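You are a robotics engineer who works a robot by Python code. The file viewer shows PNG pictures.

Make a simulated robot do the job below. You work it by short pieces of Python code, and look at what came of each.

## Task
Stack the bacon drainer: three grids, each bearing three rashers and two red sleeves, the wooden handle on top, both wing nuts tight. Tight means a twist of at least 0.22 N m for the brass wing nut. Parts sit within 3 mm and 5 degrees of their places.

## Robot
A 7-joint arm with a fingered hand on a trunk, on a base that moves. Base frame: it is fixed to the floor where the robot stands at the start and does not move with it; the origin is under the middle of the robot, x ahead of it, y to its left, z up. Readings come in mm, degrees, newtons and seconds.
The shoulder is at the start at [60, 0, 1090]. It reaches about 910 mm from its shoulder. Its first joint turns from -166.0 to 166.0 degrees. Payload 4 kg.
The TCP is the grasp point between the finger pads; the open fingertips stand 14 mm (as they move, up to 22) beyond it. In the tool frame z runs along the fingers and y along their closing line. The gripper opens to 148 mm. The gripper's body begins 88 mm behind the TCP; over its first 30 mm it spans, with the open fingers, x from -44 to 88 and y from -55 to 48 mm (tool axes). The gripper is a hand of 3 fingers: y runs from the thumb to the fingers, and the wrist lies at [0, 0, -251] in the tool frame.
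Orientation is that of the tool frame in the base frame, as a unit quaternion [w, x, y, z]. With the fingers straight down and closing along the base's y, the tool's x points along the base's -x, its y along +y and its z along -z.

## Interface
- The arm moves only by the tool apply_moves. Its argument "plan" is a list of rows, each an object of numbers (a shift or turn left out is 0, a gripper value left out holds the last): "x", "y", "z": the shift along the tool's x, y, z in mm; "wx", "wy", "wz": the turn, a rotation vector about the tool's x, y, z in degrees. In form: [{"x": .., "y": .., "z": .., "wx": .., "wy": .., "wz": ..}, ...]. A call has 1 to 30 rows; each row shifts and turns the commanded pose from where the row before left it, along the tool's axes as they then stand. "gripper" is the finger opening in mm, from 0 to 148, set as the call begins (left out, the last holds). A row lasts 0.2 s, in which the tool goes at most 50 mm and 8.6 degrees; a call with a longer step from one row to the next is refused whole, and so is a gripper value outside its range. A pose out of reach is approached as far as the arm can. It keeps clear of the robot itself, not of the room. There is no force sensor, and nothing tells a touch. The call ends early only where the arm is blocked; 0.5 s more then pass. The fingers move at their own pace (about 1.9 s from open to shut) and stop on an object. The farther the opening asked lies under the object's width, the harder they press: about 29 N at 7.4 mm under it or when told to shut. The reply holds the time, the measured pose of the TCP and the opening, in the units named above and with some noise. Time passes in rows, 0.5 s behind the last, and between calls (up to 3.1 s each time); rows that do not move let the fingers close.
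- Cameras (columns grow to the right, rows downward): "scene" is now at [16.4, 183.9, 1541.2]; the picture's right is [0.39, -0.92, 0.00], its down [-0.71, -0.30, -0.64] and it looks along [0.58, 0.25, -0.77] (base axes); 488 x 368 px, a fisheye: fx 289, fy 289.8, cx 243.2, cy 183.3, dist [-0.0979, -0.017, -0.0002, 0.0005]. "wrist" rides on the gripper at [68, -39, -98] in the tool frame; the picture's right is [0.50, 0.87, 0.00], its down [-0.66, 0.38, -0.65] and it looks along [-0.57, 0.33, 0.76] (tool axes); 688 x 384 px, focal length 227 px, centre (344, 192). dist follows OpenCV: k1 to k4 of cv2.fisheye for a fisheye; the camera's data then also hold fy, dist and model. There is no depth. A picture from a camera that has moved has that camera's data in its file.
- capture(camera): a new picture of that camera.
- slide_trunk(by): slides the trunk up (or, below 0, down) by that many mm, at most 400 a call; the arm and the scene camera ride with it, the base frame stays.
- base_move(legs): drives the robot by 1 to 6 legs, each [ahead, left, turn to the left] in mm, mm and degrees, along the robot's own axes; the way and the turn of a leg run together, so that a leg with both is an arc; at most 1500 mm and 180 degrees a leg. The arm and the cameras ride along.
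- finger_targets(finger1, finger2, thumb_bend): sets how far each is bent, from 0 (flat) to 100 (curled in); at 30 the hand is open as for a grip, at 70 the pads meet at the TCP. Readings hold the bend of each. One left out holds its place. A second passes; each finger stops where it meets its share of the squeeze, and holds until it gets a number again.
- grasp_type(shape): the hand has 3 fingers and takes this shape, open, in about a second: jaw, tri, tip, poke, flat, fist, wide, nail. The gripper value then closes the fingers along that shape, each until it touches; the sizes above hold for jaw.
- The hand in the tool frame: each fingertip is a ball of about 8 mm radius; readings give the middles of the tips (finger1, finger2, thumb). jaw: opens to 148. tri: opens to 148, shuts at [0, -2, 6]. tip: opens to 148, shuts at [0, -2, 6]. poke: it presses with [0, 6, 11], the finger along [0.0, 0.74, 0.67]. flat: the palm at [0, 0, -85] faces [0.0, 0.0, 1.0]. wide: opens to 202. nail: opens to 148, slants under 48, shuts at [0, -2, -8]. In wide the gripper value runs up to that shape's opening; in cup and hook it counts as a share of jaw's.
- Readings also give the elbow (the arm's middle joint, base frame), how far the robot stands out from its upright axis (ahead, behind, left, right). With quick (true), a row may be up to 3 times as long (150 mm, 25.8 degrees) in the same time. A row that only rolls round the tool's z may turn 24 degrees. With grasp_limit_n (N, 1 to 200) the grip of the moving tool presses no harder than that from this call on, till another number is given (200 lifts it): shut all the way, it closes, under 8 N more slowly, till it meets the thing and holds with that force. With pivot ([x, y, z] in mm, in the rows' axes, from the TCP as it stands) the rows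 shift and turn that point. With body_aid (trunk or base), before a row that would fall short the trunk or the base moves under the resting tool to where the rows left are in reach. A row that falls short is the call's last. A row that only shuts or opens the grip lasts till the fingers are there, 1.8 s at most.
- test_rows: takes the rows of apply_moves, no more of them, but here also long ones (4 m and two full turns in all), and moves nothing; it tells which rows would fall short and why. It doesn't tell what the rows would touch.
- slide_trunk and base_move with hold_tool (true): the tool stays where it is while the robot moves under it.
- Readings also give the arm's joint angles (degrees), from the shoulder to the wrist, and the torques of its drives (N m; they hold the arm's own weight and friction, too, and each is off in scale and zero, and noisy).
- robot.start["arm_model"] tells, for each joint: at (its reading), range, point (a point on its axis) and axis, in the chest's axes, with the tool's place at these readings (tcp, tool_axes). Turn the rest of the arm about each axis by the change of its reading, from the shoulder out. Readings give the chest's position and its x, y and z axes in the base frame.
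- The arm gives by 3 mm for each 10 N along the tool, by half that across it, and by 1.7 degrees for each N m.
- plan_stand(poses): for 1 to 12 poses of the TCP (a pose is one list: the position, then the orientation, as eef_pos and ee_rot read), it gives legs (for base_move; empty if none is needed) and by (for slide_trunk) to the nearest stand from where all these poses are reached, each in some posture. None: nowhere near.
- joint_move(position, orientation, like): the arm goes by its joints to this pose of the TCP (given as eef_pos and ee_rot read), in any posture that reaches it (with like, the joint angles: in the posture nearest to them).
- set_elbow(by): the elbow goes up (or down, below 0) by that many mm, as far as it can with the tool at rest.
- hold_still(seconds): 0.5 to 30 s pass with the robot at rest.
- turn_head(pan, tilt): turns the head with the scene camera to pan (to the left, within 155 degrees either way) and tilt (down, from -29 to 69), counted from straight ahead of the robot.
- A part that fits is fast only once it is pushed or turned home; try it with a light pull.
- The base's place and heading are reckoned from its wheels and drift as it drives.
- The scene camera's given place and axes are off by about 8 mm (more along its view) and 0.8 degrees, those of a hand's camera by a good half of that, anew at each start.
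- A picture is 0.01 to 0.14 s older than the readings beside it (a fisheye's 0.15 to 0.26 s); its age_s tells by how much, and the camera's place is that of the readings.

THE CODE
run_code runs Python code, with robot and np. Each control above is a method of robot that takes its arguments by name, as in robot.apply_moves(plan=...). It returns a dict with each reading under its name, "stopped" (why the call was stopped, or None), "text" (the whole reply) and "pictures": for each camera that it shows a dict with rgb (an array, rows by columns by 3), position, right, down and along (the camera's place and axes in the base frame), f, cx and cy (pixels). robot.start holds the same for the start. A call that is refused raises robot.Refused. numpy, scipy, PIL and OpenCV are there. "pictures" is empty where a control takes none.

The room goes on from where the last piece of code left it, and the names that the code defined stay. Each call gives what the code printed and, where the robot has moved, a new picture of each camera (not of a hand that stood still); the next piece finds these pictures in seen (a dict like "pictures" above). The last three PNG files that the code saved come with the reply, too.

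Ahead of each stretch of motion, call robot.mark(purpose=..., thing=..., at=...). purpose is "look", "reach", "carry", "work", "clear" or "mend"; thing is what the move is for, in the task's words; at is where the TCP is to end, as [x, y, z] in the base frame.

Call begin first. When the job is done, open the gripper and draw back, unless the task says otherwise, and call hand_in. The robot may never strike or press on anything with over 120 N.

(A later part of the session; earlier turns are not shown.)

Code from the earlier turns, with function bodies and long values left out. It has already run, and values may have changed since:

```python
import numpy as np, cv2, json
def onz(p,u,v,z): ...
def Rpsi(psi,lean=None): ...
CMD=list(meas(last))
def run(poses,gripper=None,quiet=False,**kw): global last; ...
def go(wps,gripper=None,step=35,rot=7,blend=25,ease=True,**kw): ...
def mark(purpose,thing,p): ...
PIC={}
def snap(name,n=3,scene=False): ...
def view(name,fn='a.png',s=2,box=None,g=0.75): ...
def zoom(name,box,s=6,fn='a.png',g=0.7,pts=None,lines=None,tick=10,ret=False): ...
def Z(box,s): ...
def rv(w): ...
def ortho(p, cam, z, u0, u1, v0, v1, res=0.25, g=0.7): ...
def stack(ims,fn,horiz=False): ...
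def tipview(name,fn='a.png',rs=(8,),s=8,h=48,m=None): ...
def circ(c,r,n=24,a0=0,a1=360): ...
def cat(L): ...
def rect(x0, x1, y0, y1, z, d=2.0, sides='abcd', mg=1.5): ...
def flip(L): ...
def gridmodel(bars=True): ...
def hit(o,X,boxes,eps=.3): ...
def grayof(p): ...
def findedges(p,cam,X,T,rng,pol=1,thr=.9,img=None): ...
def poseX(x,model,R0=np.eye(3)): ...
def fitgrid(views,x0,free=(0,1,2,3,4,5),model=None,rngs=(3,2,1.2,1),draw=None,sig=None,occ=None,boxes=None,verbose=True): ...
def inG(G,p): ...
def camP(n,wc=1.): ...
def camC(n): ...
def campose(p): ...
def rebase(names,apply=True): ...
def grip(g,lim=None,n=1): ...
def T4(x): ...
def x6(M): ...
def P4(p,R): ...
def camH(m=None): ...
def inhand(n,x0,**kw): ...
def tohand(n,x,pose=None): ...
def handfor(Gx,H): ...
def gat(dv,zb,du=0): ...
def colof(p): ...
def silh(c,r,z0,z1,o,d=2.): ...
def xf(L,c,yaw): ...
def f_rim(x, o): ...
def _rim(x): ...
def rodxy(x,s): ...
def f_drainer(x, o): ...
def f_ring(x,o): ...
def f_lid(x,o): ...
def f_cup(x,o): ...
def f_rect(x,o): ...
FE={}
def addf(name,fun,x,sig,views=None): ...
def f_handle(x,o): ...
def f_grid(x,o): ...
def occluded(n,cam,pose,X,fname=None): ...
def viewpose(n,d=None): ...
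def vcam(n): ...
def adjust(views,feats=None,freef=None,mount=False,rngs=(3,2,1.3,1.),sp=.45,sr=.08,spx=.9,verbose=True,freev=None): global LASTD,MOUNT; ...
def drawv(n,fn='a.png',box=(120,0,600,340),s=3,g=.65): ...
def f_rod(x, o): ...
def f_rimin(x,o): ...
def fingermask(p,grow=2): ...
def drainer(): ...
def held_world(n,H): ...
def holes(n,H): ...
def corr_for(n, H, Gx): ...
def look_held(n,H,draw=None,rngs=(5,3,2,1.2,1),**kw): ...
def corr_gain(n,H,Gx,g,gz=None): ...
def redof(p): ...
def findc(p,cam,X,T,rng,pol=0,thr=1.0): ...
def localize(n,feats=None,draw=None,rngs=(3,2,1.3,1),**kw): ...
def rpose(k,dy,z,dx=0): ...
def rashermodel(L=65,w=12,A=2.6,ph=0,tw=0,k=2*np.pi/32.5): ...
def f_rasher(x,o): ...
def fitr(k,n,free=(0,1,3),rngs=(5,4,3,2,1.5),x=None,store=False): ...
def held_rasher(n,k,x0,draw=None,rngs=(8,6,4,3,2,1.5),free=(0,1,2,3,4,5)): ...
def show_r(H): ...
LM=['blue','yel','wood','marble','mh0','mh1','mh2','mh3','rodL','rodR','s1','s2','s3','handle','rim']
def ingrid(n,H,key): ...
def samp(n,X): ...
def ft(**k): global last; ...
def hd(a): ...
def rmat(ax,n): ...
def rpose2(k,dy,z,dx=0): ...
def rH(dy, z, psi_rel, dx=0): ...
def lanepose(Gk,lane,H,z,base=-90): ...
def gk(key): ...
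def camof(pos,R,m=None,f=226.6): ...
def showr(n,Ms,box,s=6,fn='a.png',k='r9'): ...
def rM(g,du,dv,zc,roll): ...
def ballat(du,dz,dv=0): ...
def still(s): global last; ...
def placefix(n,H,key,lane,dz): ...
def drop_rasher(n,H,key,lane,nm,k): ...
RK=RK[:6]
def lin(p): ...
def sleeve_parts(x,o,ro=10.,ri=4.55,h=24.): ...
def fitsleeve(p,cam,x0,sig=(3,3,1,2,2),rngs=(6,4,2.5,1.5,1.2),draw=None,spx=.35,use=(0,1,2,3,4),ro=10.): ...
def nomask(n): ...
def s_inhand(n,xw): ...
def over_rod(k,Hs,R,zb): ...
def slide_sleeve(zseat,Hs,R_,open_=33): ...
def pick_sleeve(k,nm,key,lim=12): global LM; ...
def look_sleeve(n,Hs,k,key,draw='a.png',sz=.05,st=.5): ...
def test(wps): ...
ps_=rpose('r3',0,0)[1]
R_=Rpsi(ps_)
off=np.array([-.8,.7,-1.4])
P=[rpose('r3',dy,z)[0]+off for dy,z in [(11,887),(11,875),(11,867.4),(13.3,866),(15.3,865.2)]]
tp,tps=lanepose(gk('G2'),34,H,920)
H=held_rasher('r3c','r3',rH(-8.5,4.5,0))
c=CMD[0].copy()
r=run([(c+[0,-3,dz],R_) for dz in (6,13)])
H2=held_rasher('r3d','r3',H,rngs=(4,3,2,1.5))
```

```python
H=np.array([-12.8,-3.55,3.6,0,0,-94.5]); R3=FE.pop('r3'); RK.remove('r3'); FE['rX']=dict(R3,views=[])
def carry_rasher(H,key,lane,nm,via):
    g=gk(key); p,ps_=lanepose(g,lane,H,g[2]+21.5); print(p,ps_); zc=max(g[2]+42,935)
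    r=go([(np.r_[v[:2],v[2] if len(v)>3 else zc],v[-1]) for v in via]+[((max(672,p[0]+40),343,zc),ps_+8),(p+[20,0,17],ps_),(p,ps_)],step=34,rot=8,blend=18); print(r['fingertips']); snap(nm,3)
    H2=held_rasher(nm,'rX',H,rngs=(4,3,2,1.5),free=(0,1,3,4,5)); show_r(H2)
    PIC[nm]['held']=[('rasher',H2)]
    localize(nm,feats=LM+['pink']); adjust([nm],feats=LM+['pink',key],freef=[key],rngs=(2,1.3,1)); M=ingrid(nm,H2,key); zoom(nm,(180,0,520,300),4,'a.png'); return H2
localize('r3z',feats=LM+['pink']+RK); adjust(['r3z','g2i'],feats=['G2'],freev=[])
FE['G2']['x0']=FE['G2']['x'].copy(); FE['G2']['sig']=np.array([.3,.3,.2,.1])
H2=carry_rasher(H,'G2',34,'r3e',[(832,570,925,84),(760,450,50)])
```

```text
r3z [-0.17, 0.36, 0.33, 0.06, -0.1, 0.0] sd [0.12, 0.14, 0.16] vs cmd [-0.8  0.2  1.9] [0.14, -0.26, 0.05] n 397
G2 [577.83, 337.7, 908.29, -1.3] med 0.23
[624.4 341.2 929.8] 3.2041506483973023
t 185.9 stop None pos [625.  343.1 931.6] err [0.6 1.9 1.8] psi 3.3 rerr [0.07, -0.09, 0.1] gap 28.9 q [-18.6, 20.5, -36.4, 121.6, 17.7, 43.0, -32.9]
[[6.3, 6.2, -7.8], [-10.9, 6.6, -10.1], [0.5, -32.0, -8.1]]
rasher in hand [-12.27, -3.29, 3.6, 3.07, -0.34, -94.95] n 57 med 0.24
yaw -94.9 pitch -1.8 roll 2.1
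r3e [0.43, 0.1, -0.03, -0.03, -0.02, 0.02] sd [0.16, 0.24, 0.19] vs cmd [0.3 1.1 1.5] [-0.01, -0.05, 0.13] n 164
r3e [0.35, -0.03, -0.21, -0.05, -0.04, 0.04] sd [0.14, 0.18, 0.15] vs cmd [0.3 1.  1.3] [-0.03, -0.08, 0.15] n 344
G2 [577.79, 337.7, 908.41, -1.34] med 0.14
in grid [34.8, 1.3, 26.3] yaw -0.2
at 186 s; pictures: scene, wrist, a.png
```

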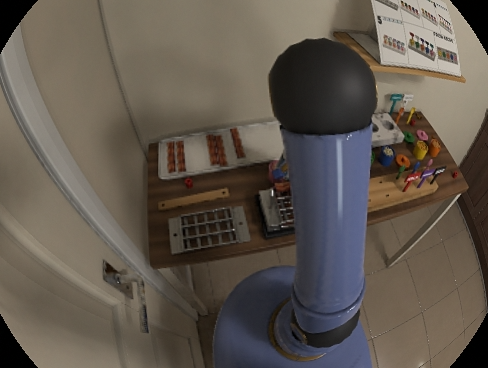

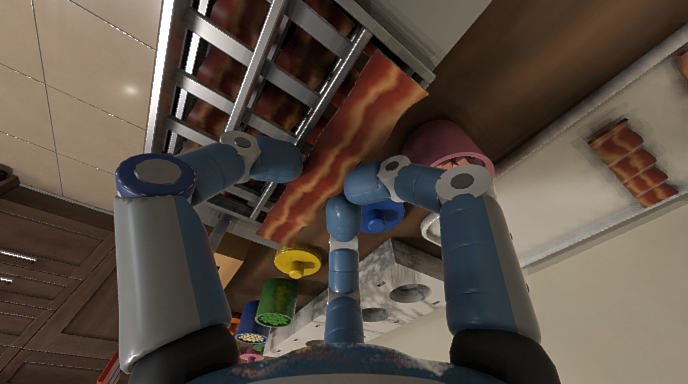

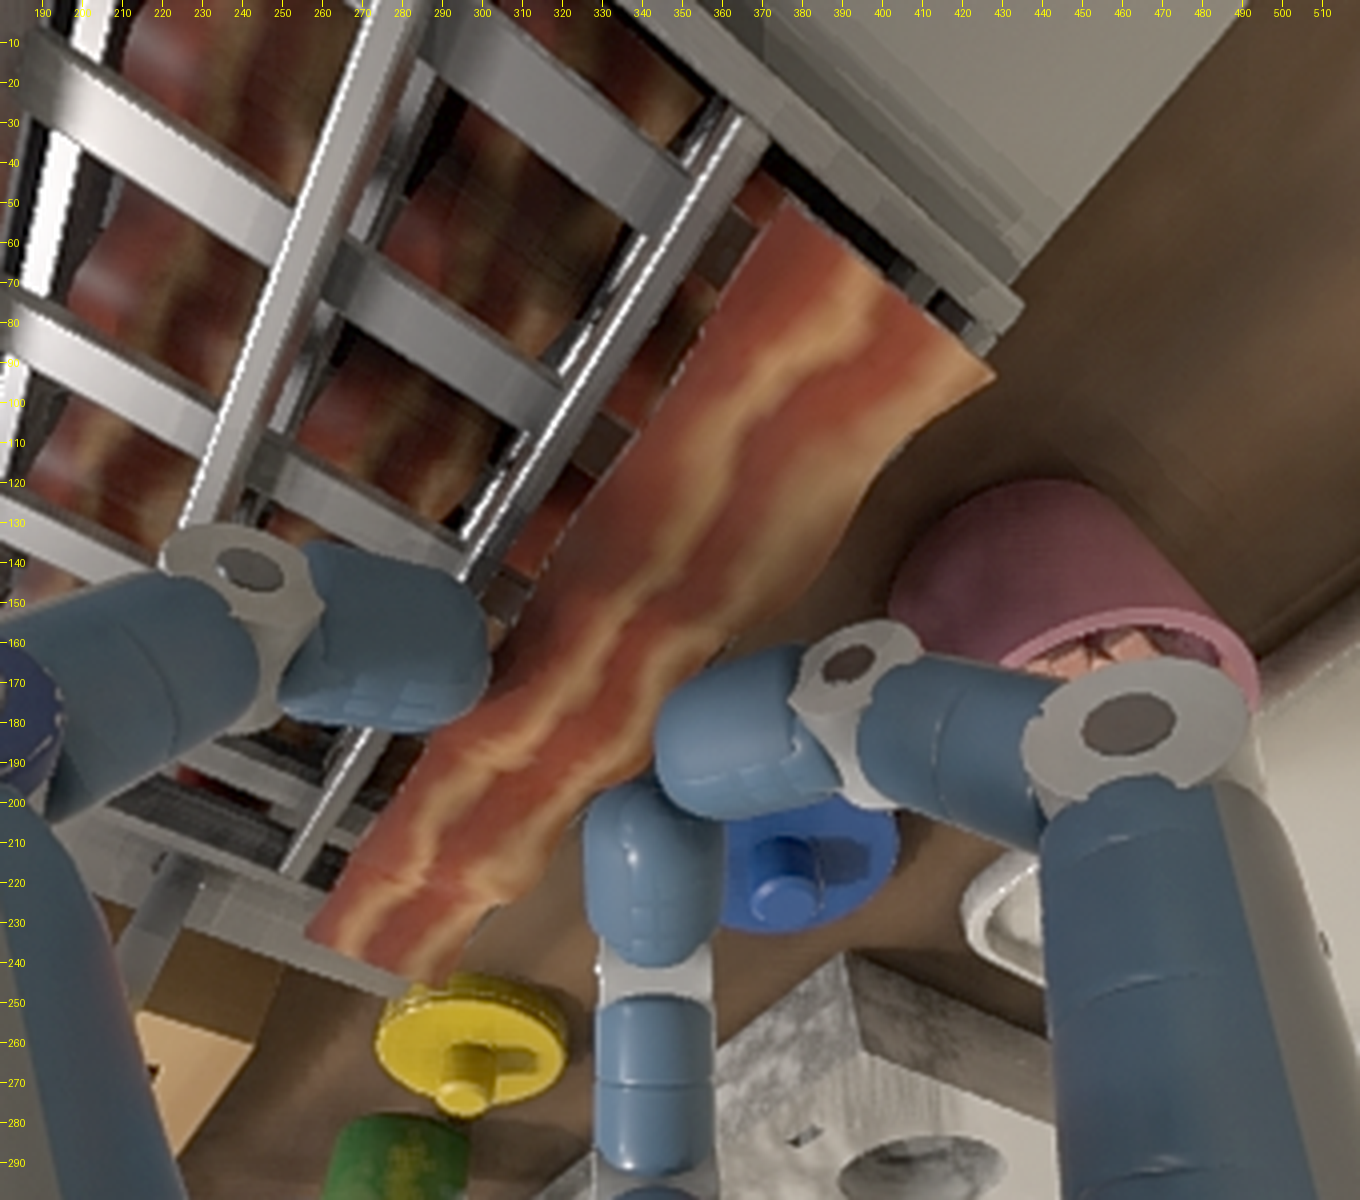

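```python
def drop_rasher(n,H,key,lane,nm,op=46,gain=.7):
    g=gk(key)
    p,R_=placefix(n,H,key,lane,g[2]+12.3-viewpose(n)[0][2]); p[:2]=CMD[0][:2]+gain*(p[:2]-CMD[0][:2]); print(p,CMD[0])
    r=go([(p+[0,0,4],R_),(p,R_)],step=6,blend=0); print(r['joint torques'])
    mark('clear','rasher',p+[0,0,30])
    r=grip(op,10); snap(nm,3); localize(nm,feats=LM+[key,'pink'])
    addf('p1m',f_rasher,[*inG(g,(lane,0,8.6)),g[5]-90,*FE['rX']['x'][4:]],[3]*10)
    x=fitr('p1m',nm,(0,1,2,3)); print('in grid',rv([0,0,-g[5]])@(x[:3]-g[:3]),x[3]-g[5]+90); del FE['p1m']
    zoom(nm,(180,0,520,300),4,'a.png')
drop_rasher('r3e',np.array([-12.5,-3.4,3.6,0,0,-94.7]),'G2',34,'r3f')
```

```text
[624.  340.4 919.4] [624.4 341.2 929.8]
t 186.9 stop None pos [623.6 341.4 921.6] err [-0.4  1.   2.2] psi 3.3 rerr [0.09, 0.07, 0.09] gap 28.9 q [-19.2, 22.1, -37.5, 122.1, 20.0, 41.9, -35.1]
[0.3, -10.18, -1.99, -4.88, 0.02, 0.02, 0.06]
t 187.8 stop None pos [623.8 341.3 921.6] err [-0.2  0.9  2.2] psi 3.3 rerr [0.09, 0.07, 0.09] gap 48.0 q [-19.2, 22.1, -37.5, 122.1, 20.0, 41.9, -35.1]
tips [[27.0, 15.8, -8.1], [-27.3, 15.2, -8.0], [-0.4, -32.6, -8.2]] [61.0, 61.0, 50.0]
r3f [-0.17, 0.13, -0.2, -0.02, -0.06, 0.06] sd [0.06, 0.09, 0.11] vs cmd [-0.3  0.6  1.5] [0.02, 0.02, 0.16] n 460
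in grid [33.   1.  11.7] 1.3519259227708602
at 188 s; pictures: scene, wrist, a.png
```

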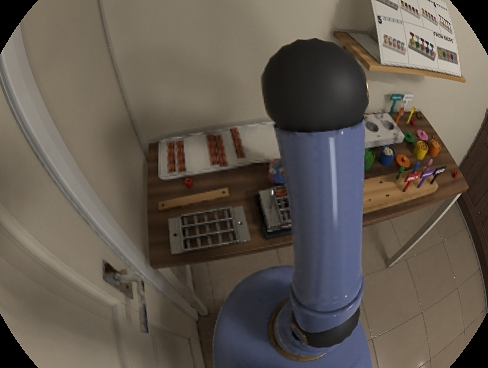

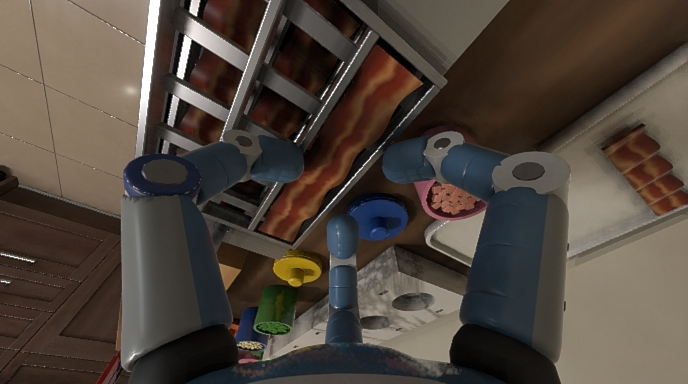

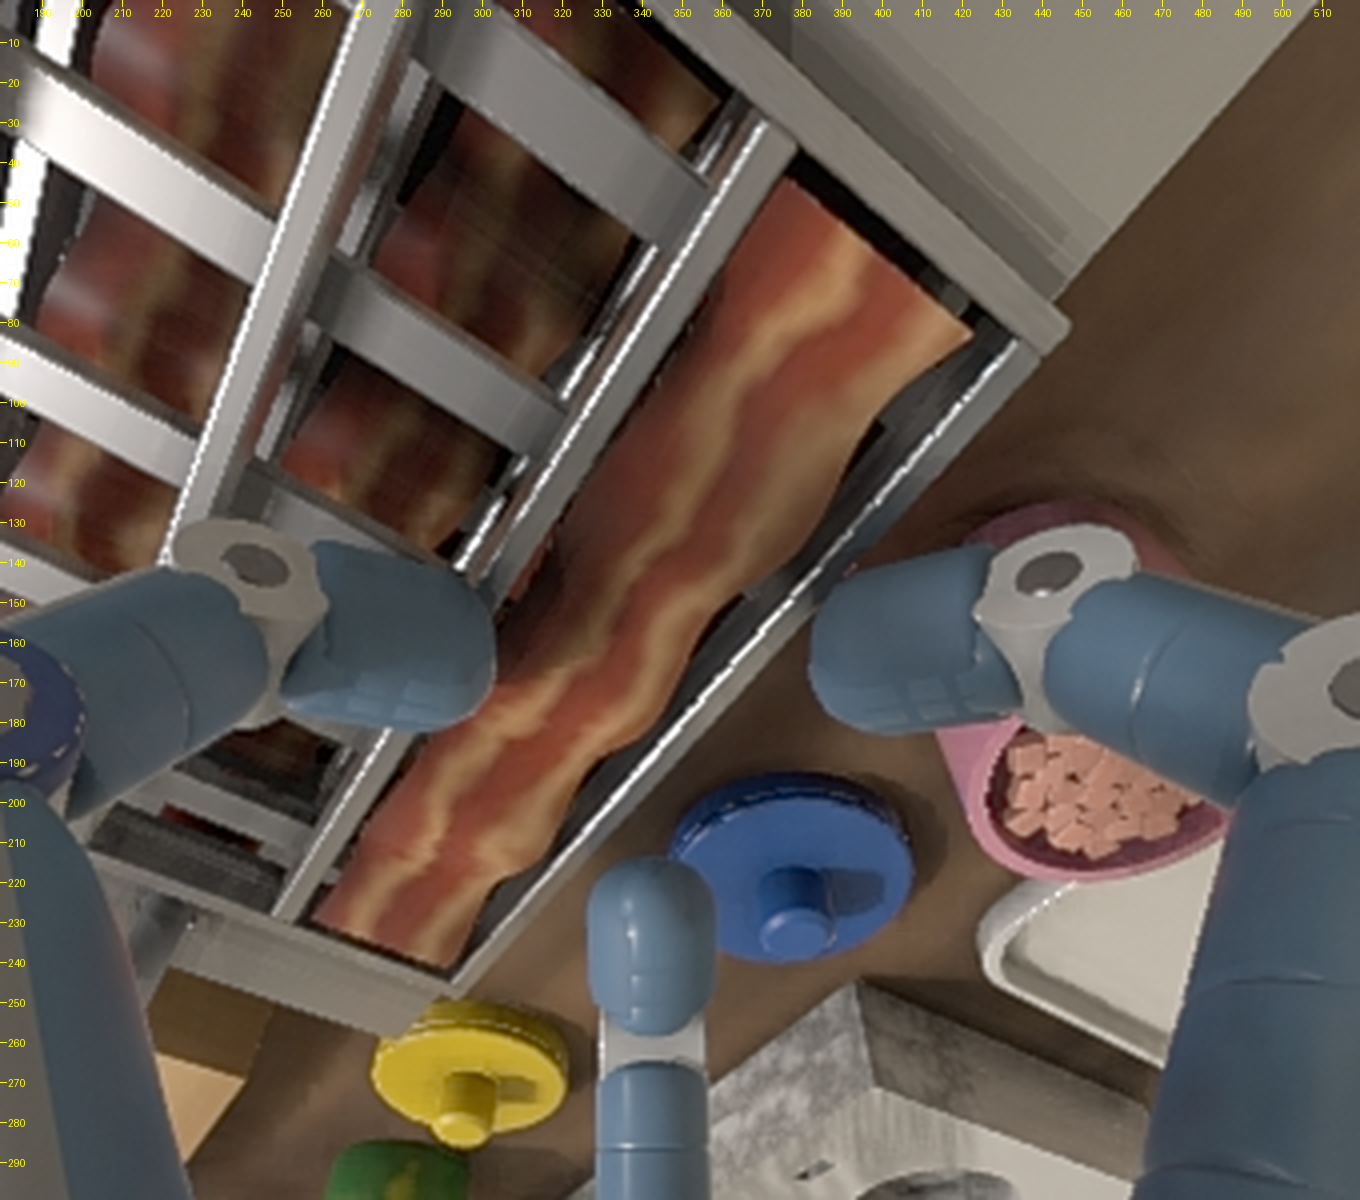

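```python
FE['r2']['x'][:2]=[846.2,637.1]
p,ps_=rpose('r2',.7,892); c=CMD[0].copy()
mark('reach','rasher',rpose('r2',.7,869)[0])
r=go([(c+[6,0,20],None),((700,375,945),18),((790,540,935),66),(p+[-6,-12,16],86),(p,ps_)],step=40,rot=8,blend=18); print(r['fingertips'])
snap('r2a',4); localize('r2a',feats=LM+['pink']+RK)
for k in ('r4','r2','r1'): print(k,FE[k]['x'][:4],fitr(k,'r2a')[:4])
localize('r2a',feats=LM+['pink']+RK,verbose=False); drawv('r2a','a.png')
```

```text
t 191.1 stop None pos [845.4 637.2 893.2] err [-0.8 -0.6  1.2] psi 89.1 rerr [-0.09, 0.14, -0.09] gap 47.9 q [-24.3, 59.2, -9.9, 53.2, 9.1, 68.2, -73.6]
[[27.1, 14.9, -7.7], [-27.3, 15.2, -8.0], [-0.2, -30.7, -8.2]]
r2a [-0.15, -0.3, -0.11, 0.02, 0.0, -0.03] sd [0.27, 0.18, 0.19] vs cmd [-0.8 -0.9  1.3] [-0.01, 0.04, -0.08] n 59
r4 [848.8 540.6 868.6  -1.1] [854.2 537.3 868.6  -1.3]
r2 [846.2 637.1 868.2  -0.9] [847.4 639.8 868.2  -0.6]
r1 [849.2 669.5 869.4  -1.2] [850.1 669.4 869.4  -1.8]
at 191 s; pictures: scene, wrist, a.png
```

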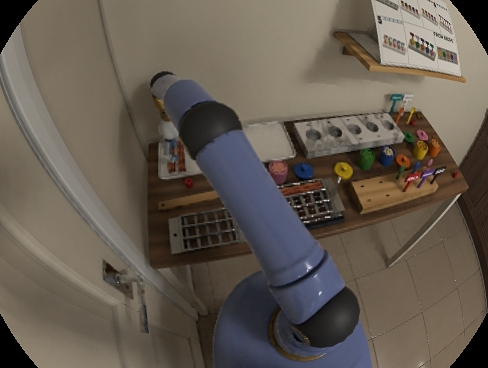

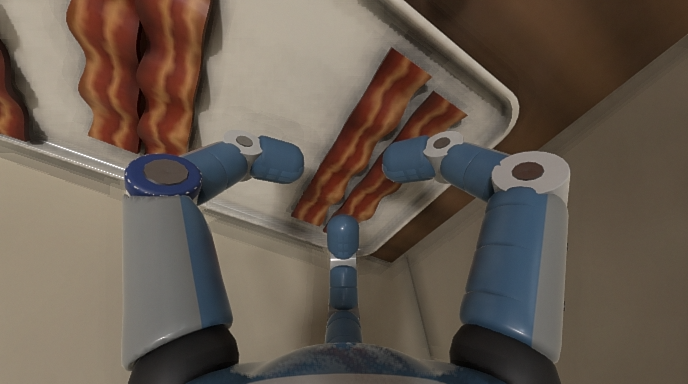

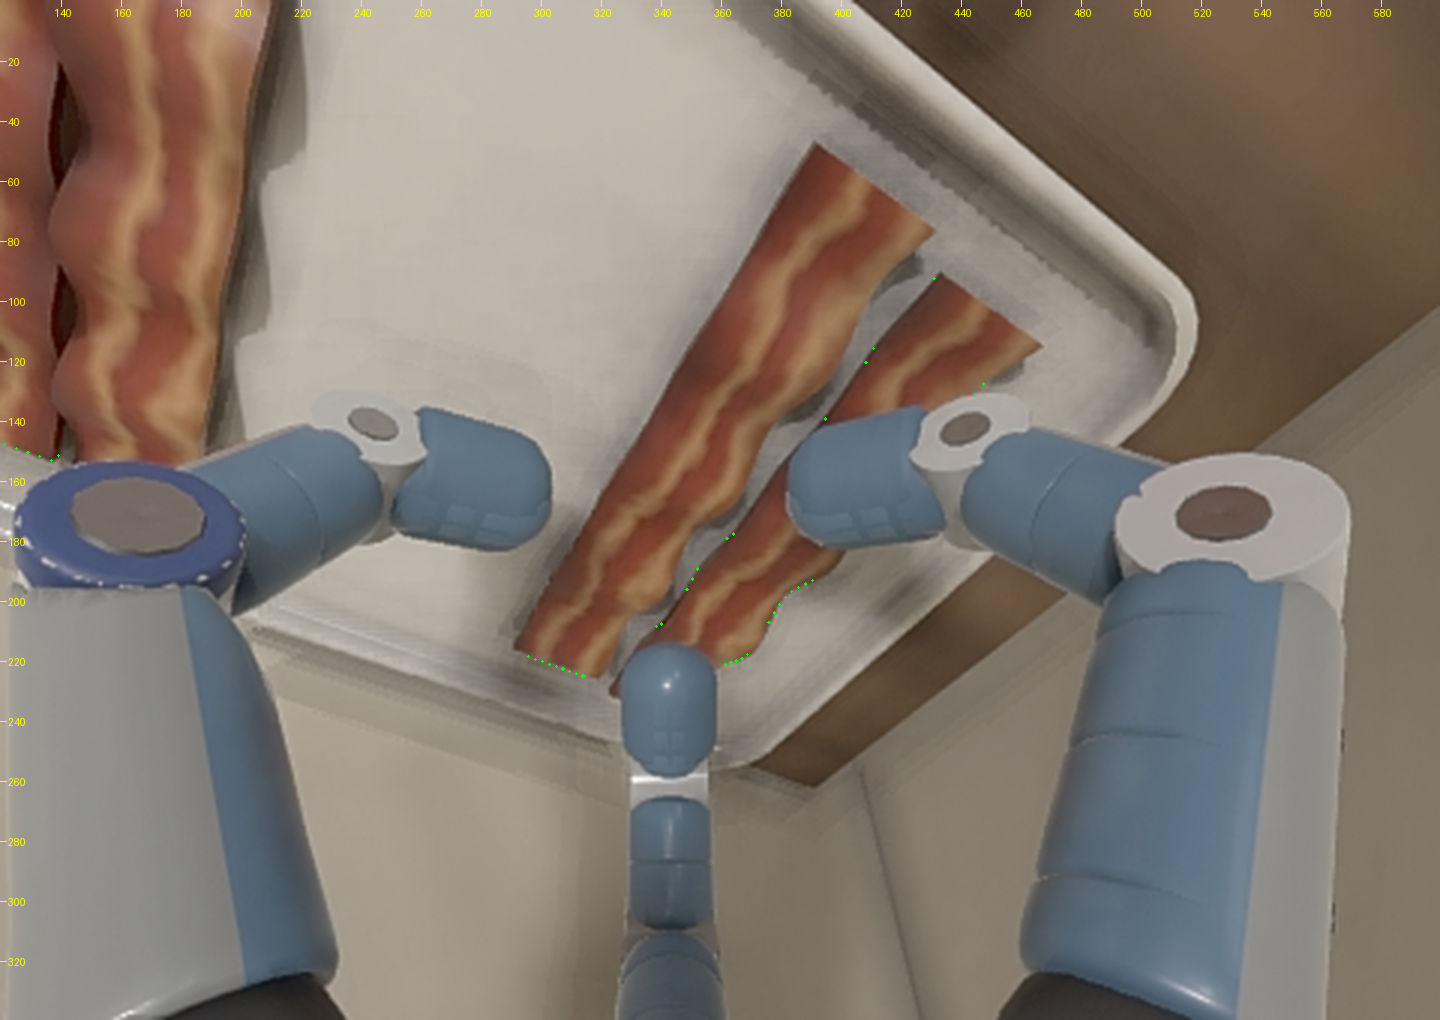

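```python
FE['r2']['x'][:4]=fitr('r2','r2a')[:4]; FE['r1']['x'][:4]=fitr('r1','r2a')[:4]; FE['r4']['x'][1]=537.5
ps_=rpose('r2',0,0)[1]; R_=Rpsi(ps_); off=np.array([0,.3,0])
P=[rpose('r2',dy,z)[0]+off for dy,z in [(-2,880),(-2,871),(-2,866.5),(-7,866),(-13,866),(-19,866)]]
mark('work','rasher',P[-1])
r=run([(p,R_) for p in P]); print(r['fingertips'],r['joint torques'])
snap('r2b',4)
x=FE['r2']['x'].copy(); x[1]-=15
print(fitr('r2','r2b',x=x,rngs=(12,8,6,4,3,2,1.5))[:4],fitr('r1','r2b')[:4]); zoom('r2b',(200,10,540,280),4,'a.png')
```

```text
t 192.8 stop None pos [848.7 621.5 871.3] err [1.5 0.4 5.3] psi 89.1 rerr [0.22, -0.05, -0.33] gap 47.4 q [-22.6, 60.2, -9.3, 55.4, 9.1, 64.8, -75.2]
[[26.6, 15.9, -9.1], [-26.0, 16.1, -9.3], [-0.2, -30.7, -8.2]] [1.16, -16.34, -1.62, -4.13, -0.46, 0.1, 0.02]
[847.3 626.3 868.2  -0.2] [847.8 669.  869.4  -1.8]
at 193 s; pictures: scene, wrist, a.png
```

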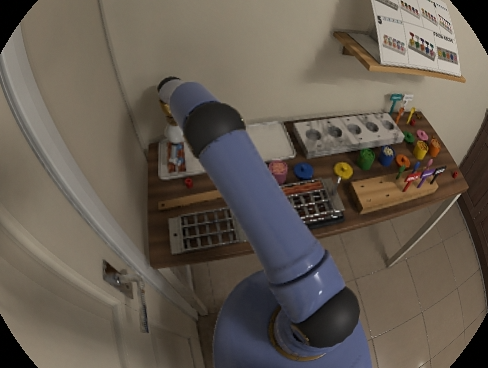

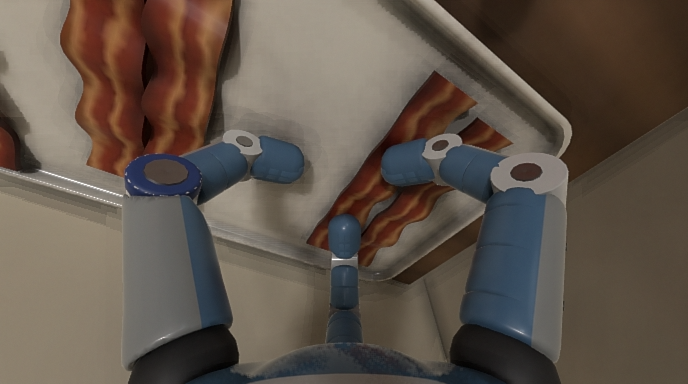

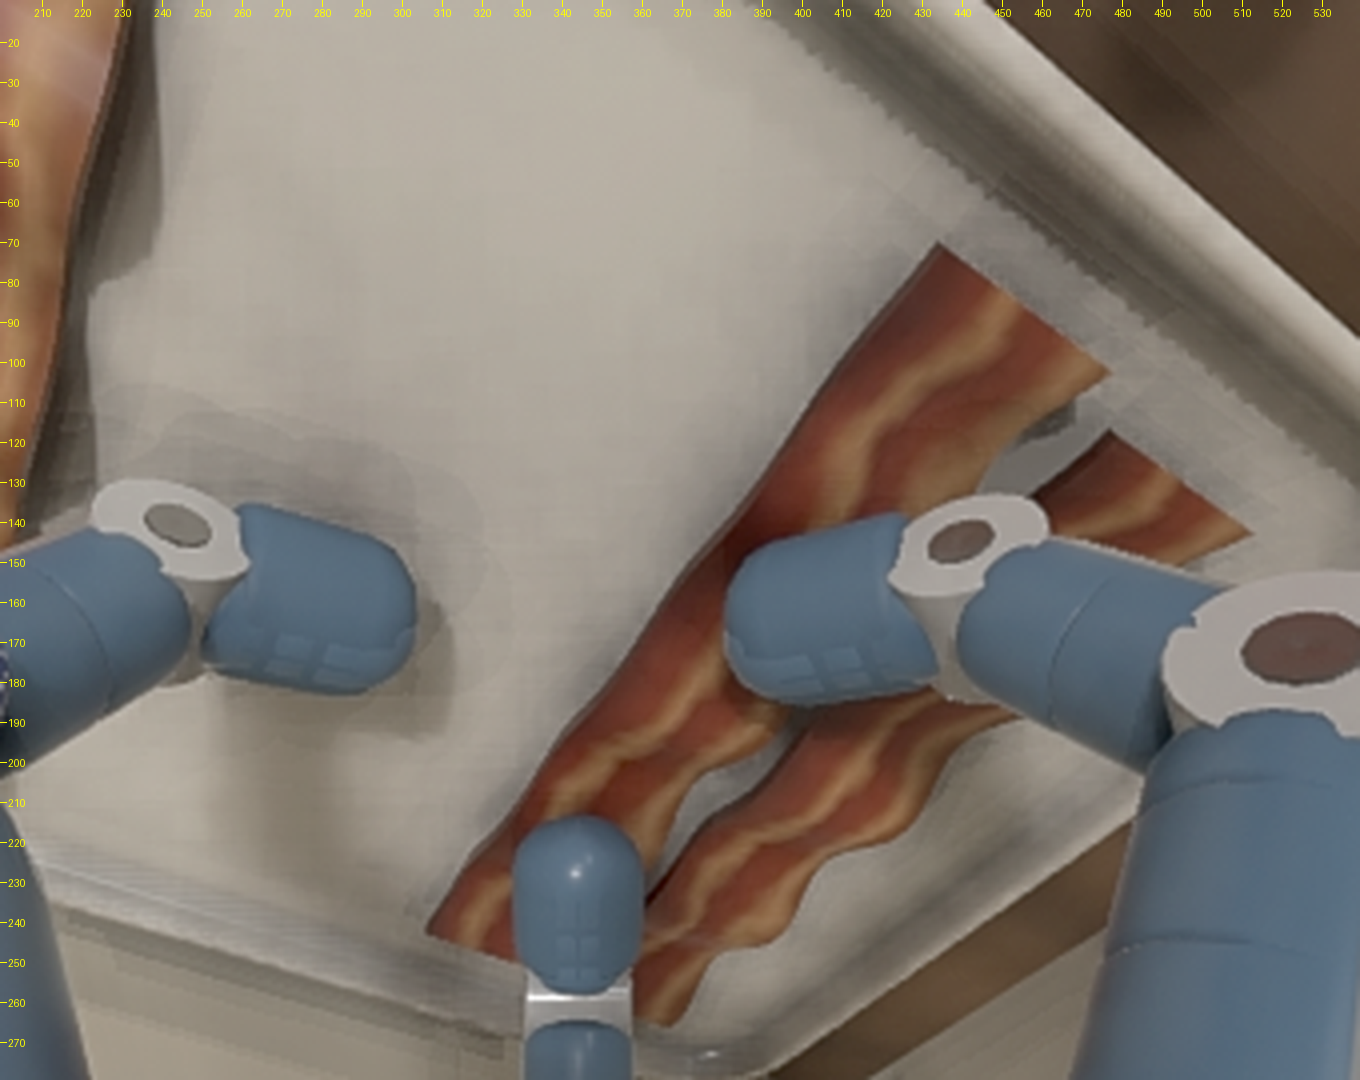

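```python
cam=vcam('r2b')
for q in [(434,70),(477,102),(306,242),(477,117),(512,143),(366,266)]: print(q,np.round(onz(cam,*q,871),1))
cam=vcam('r2a')
for q in [(391,47),(431,76),(291,216),(433,90.5),(466,115)]: print(q,np.round(onz(cam,*q,871),1))
x=FE['r2']['x'].copy(); x[1]-=6
print(fitr('r2','r2b',x=x,rngs=(8,6,4,3,2,1.5))[:4]); drawv('r2b','a.png',(280,50,540,280),4)
```

```text
(434, 70) [781.  625.6 871. ]
(477, 102) [781.3 651.  871. ]
(306, 242) [909.3 624.5 871. ]
(477, 117) [786.  656.6 871. ]
(512, 143) [786.7 682.7 871. ]
(366, 266) [915.8 679.9 871. ]
(391, 47) [781.2 627.5 871. ]
(431, 76) [781.6 652.5 871. ]
(291, 216) [911.5 626.9 871. ]
(433, 90.5) [786.3 658.2 871. ]
(466, 115) [787.2 683.7 871. ]
[847.4 638.5 868.2  -0.6]
at 193 s; pictures: a.png
```

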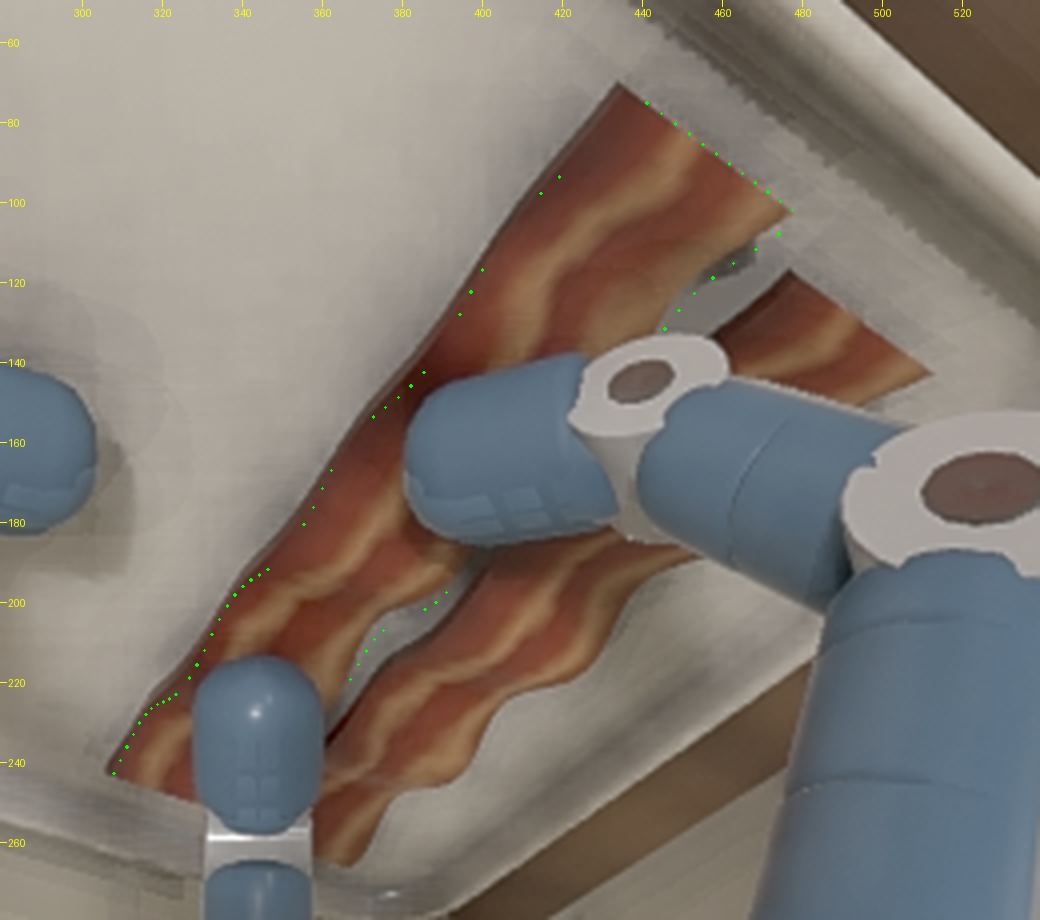

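```python
P=[rpose('r2',dy,z)[0]+off for dy,z in [(-13,873),(-3,873),(1.8,870),(1.8,866.5),(-2,866),(-7,866),(-13,866),(-19,866)]]
mark('mend','rasher',P[-1])
r=run([(p,R_) for p in P]); print(r['fingertips'],r['joint torques'])
snap('r2c',4); zoom('r2c',(200,10,540,280),4,'a.png')
x=FE['r2']['x'].copy(); x[1]-=16
print(fitr('r2','r2c',x=x,rngs=(12,8,6,4,3,2,1.5))[:4],fitr('r1','r2c')[:4])
```

```text
t 194.9 stop None pos [848.4 621.1 871.8] err [ 1.2 -0.   5.8] psi 89.1 rerr [0.2, -0.16, -0.33] gap 47.2 q [-23.4, 60.2, -11.0, 55.7, 10.7, 64.8, -76.1]
[[25.9, 15.8, -8.0], [-26.8, 15.6, -8.3], [-0.2, -30.7, -8.2]] [1.2, -15.8, -1.81, -3.83, -0.49, 0.16, 0.02]
[846.8 623.3 868.2  -3.8] [847.9 669.  869.4  -1.7]
at 195 s; pictures: scene, wrist, a.png
```

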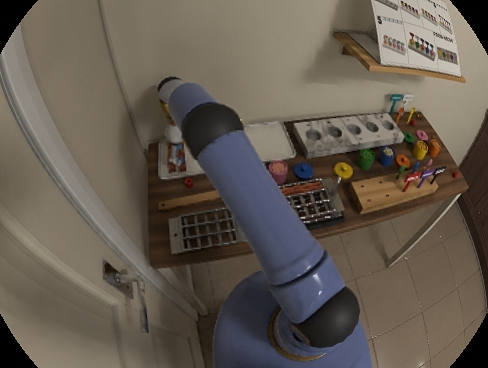

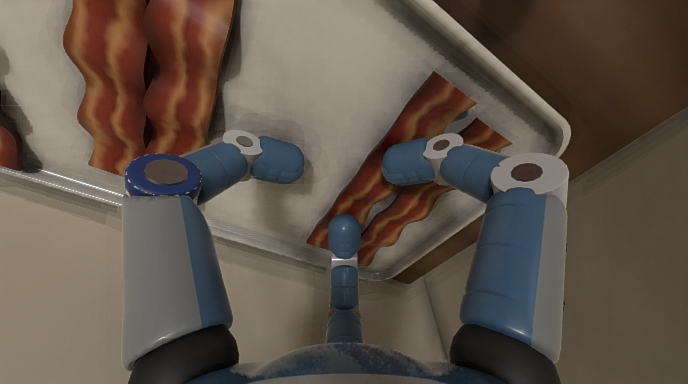

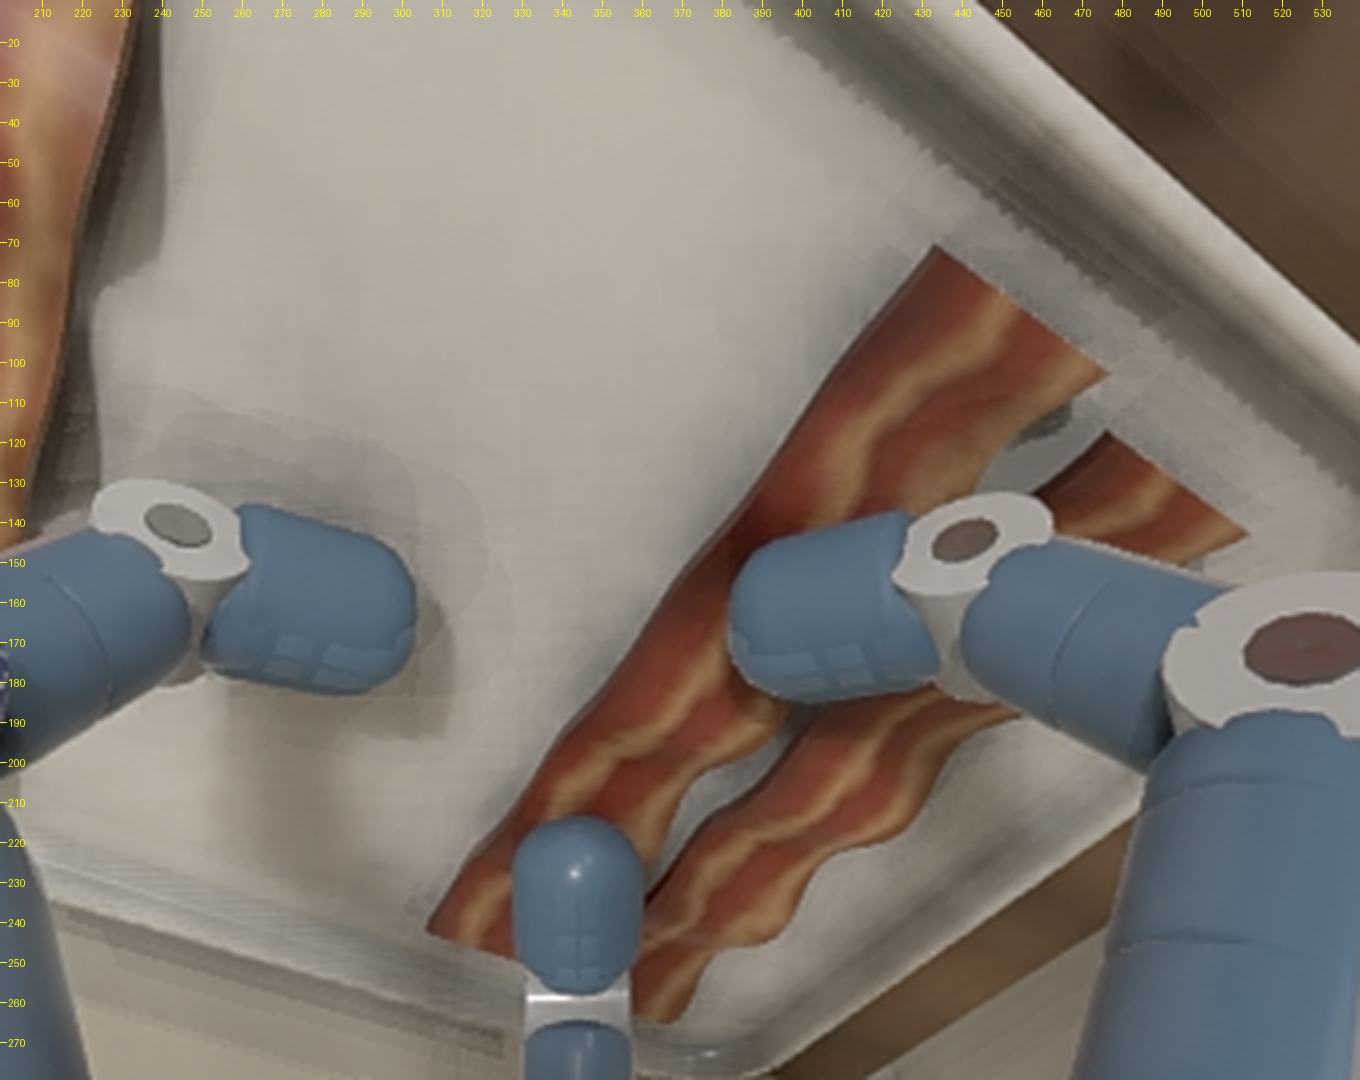

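```python
def ortho2(n,z,u0,u1,v0,v1,res=.25): return ortho(PIC[n],vcam(n),z,u0,u1,v0,v1,res)
stack([ortho2('r2a',865,750,940,590,720,.22),ortho2('r2a',872,750,940,590,720,.22)],'a.png',True)
stack([ortho2('s2b',865,750,940,480,580,.22),ortho2('s3a',865,750,940,480,720,.22)],'b.png',True)
```

```text
at 195 s; pictures: a.png, b.png
```

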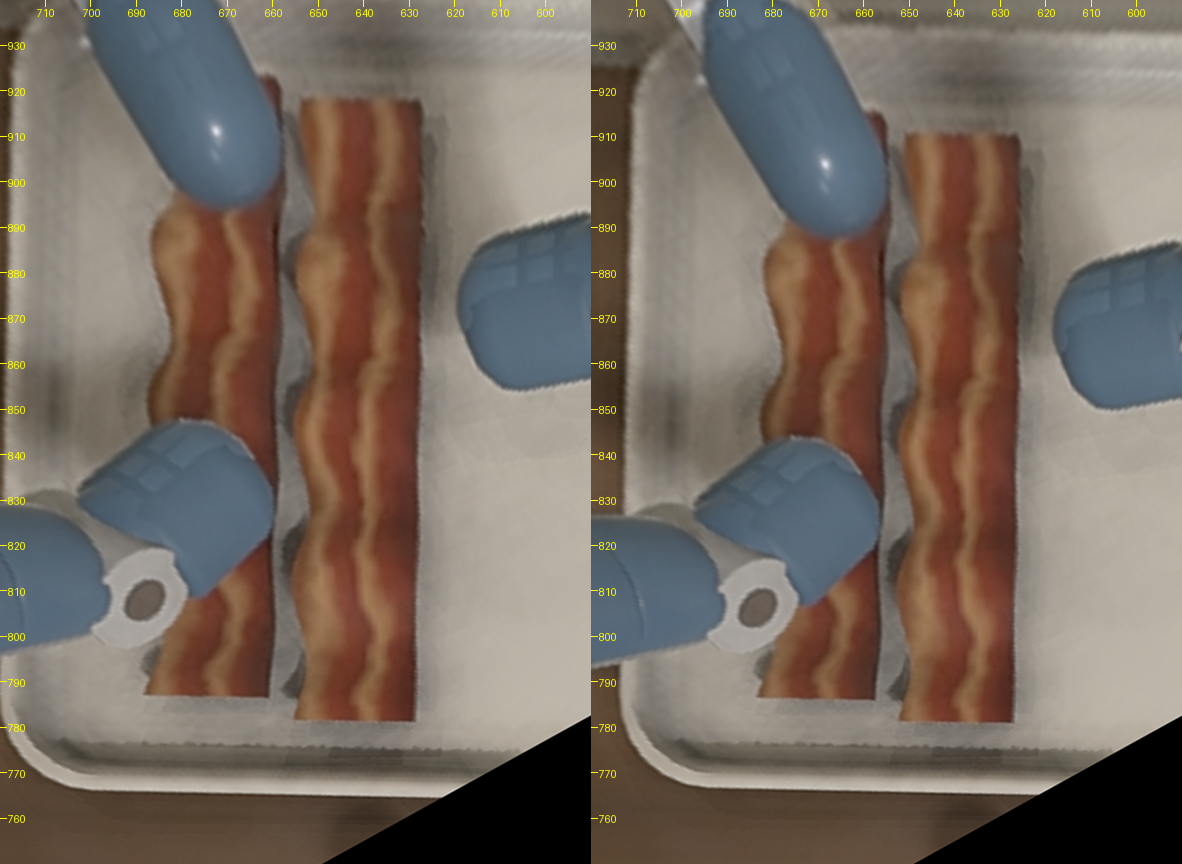

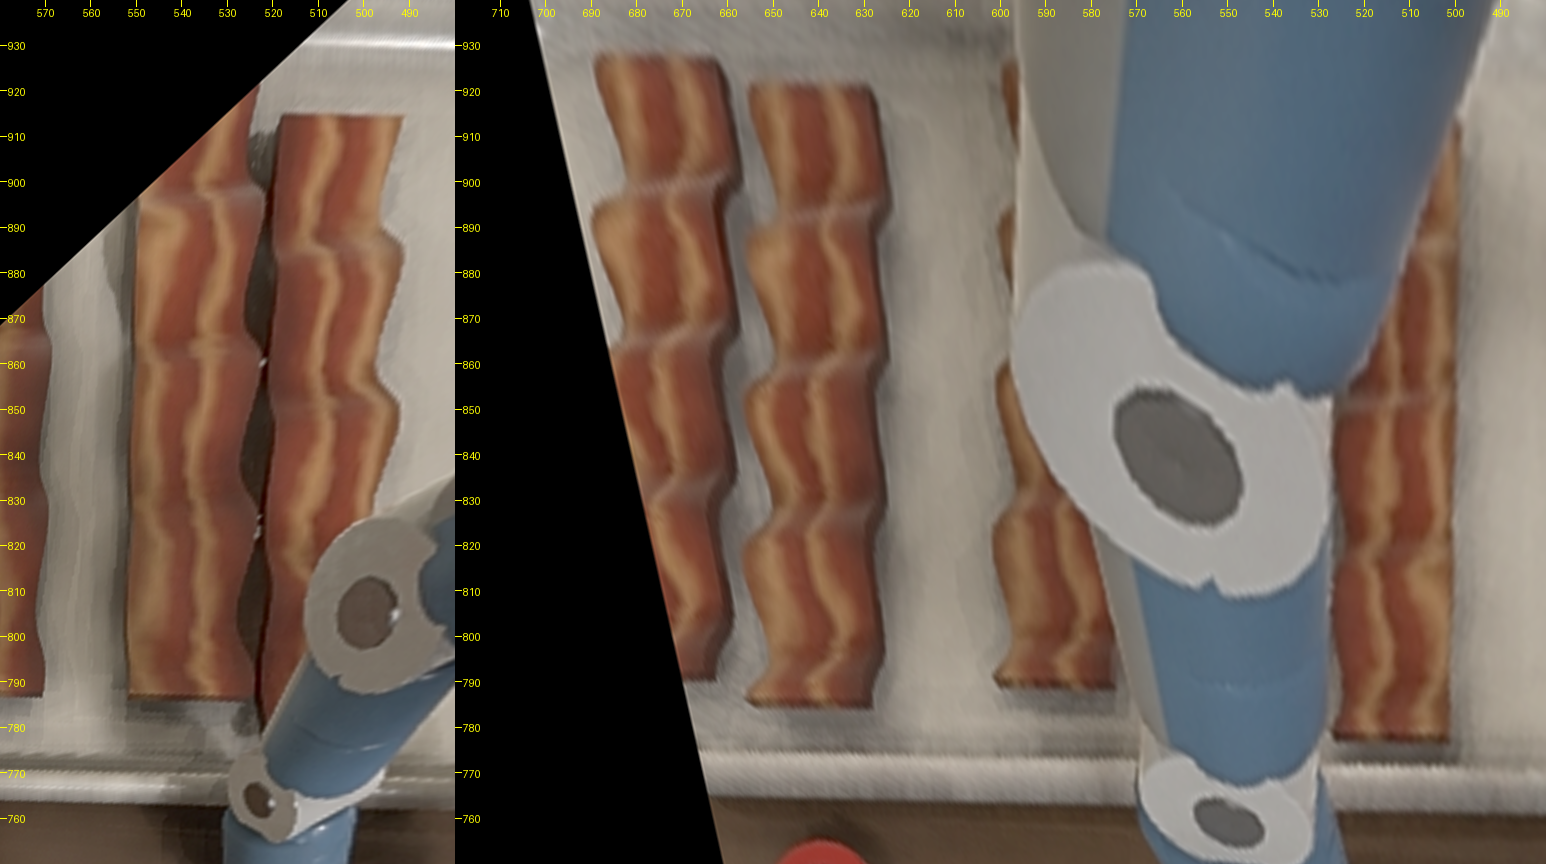

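```python
FE['r2']['x'][:4]=[847.0,639.5,868.2,-.6]
mark('mend','rasher',(826,631,880))
r=go([(CMD[0]+[-2,1,14],None),((828,632,899),None)],step=16,blend=6)
ft(finger1=43)
snap('r2d',4); localize('r2d',feats=LM+['pink','r1','r2']); view('r2d','a.png',2); tipview('r2d','b.png',(8,10),6)
```

```text
t 196.1 stop None pos [828.6 631.  900.7] err [ 0.6 -1.   1.7] psi 89.1 rerr [-0.02, -0.11, -0.33] gap 47.7 q [-25.5, 54.9, -11.1, 60.7, 9.9, 65.1, -74.5]
t 197.3 stop None pos [828.8 630.8 900.4] err [ 0.8 -1.2  1.4] psi 88.9 rerr [0.0, 0.0, -0.44] gap 46.9 q [-25.5, 55.0, -11.1, 60.6, 9.9, 65.3, -74.5]
tips [[34.9, 20.9, -1.2], [-27.5, 16.4, -8.0], [-0.2, -30.7, -8.2]] [54.0, 61.0, 49.0]
r2d [0.3, 0.36, 0.38, 0.01, -0.01, 0.0] sd [0.15, 0.17, 0.34] vs cmd [ 1.3 -0.4  1.4] [0.0, -0.04, -0.3] n 97
at 197 s; pictures: scene, wrist, a.png, b.png
```

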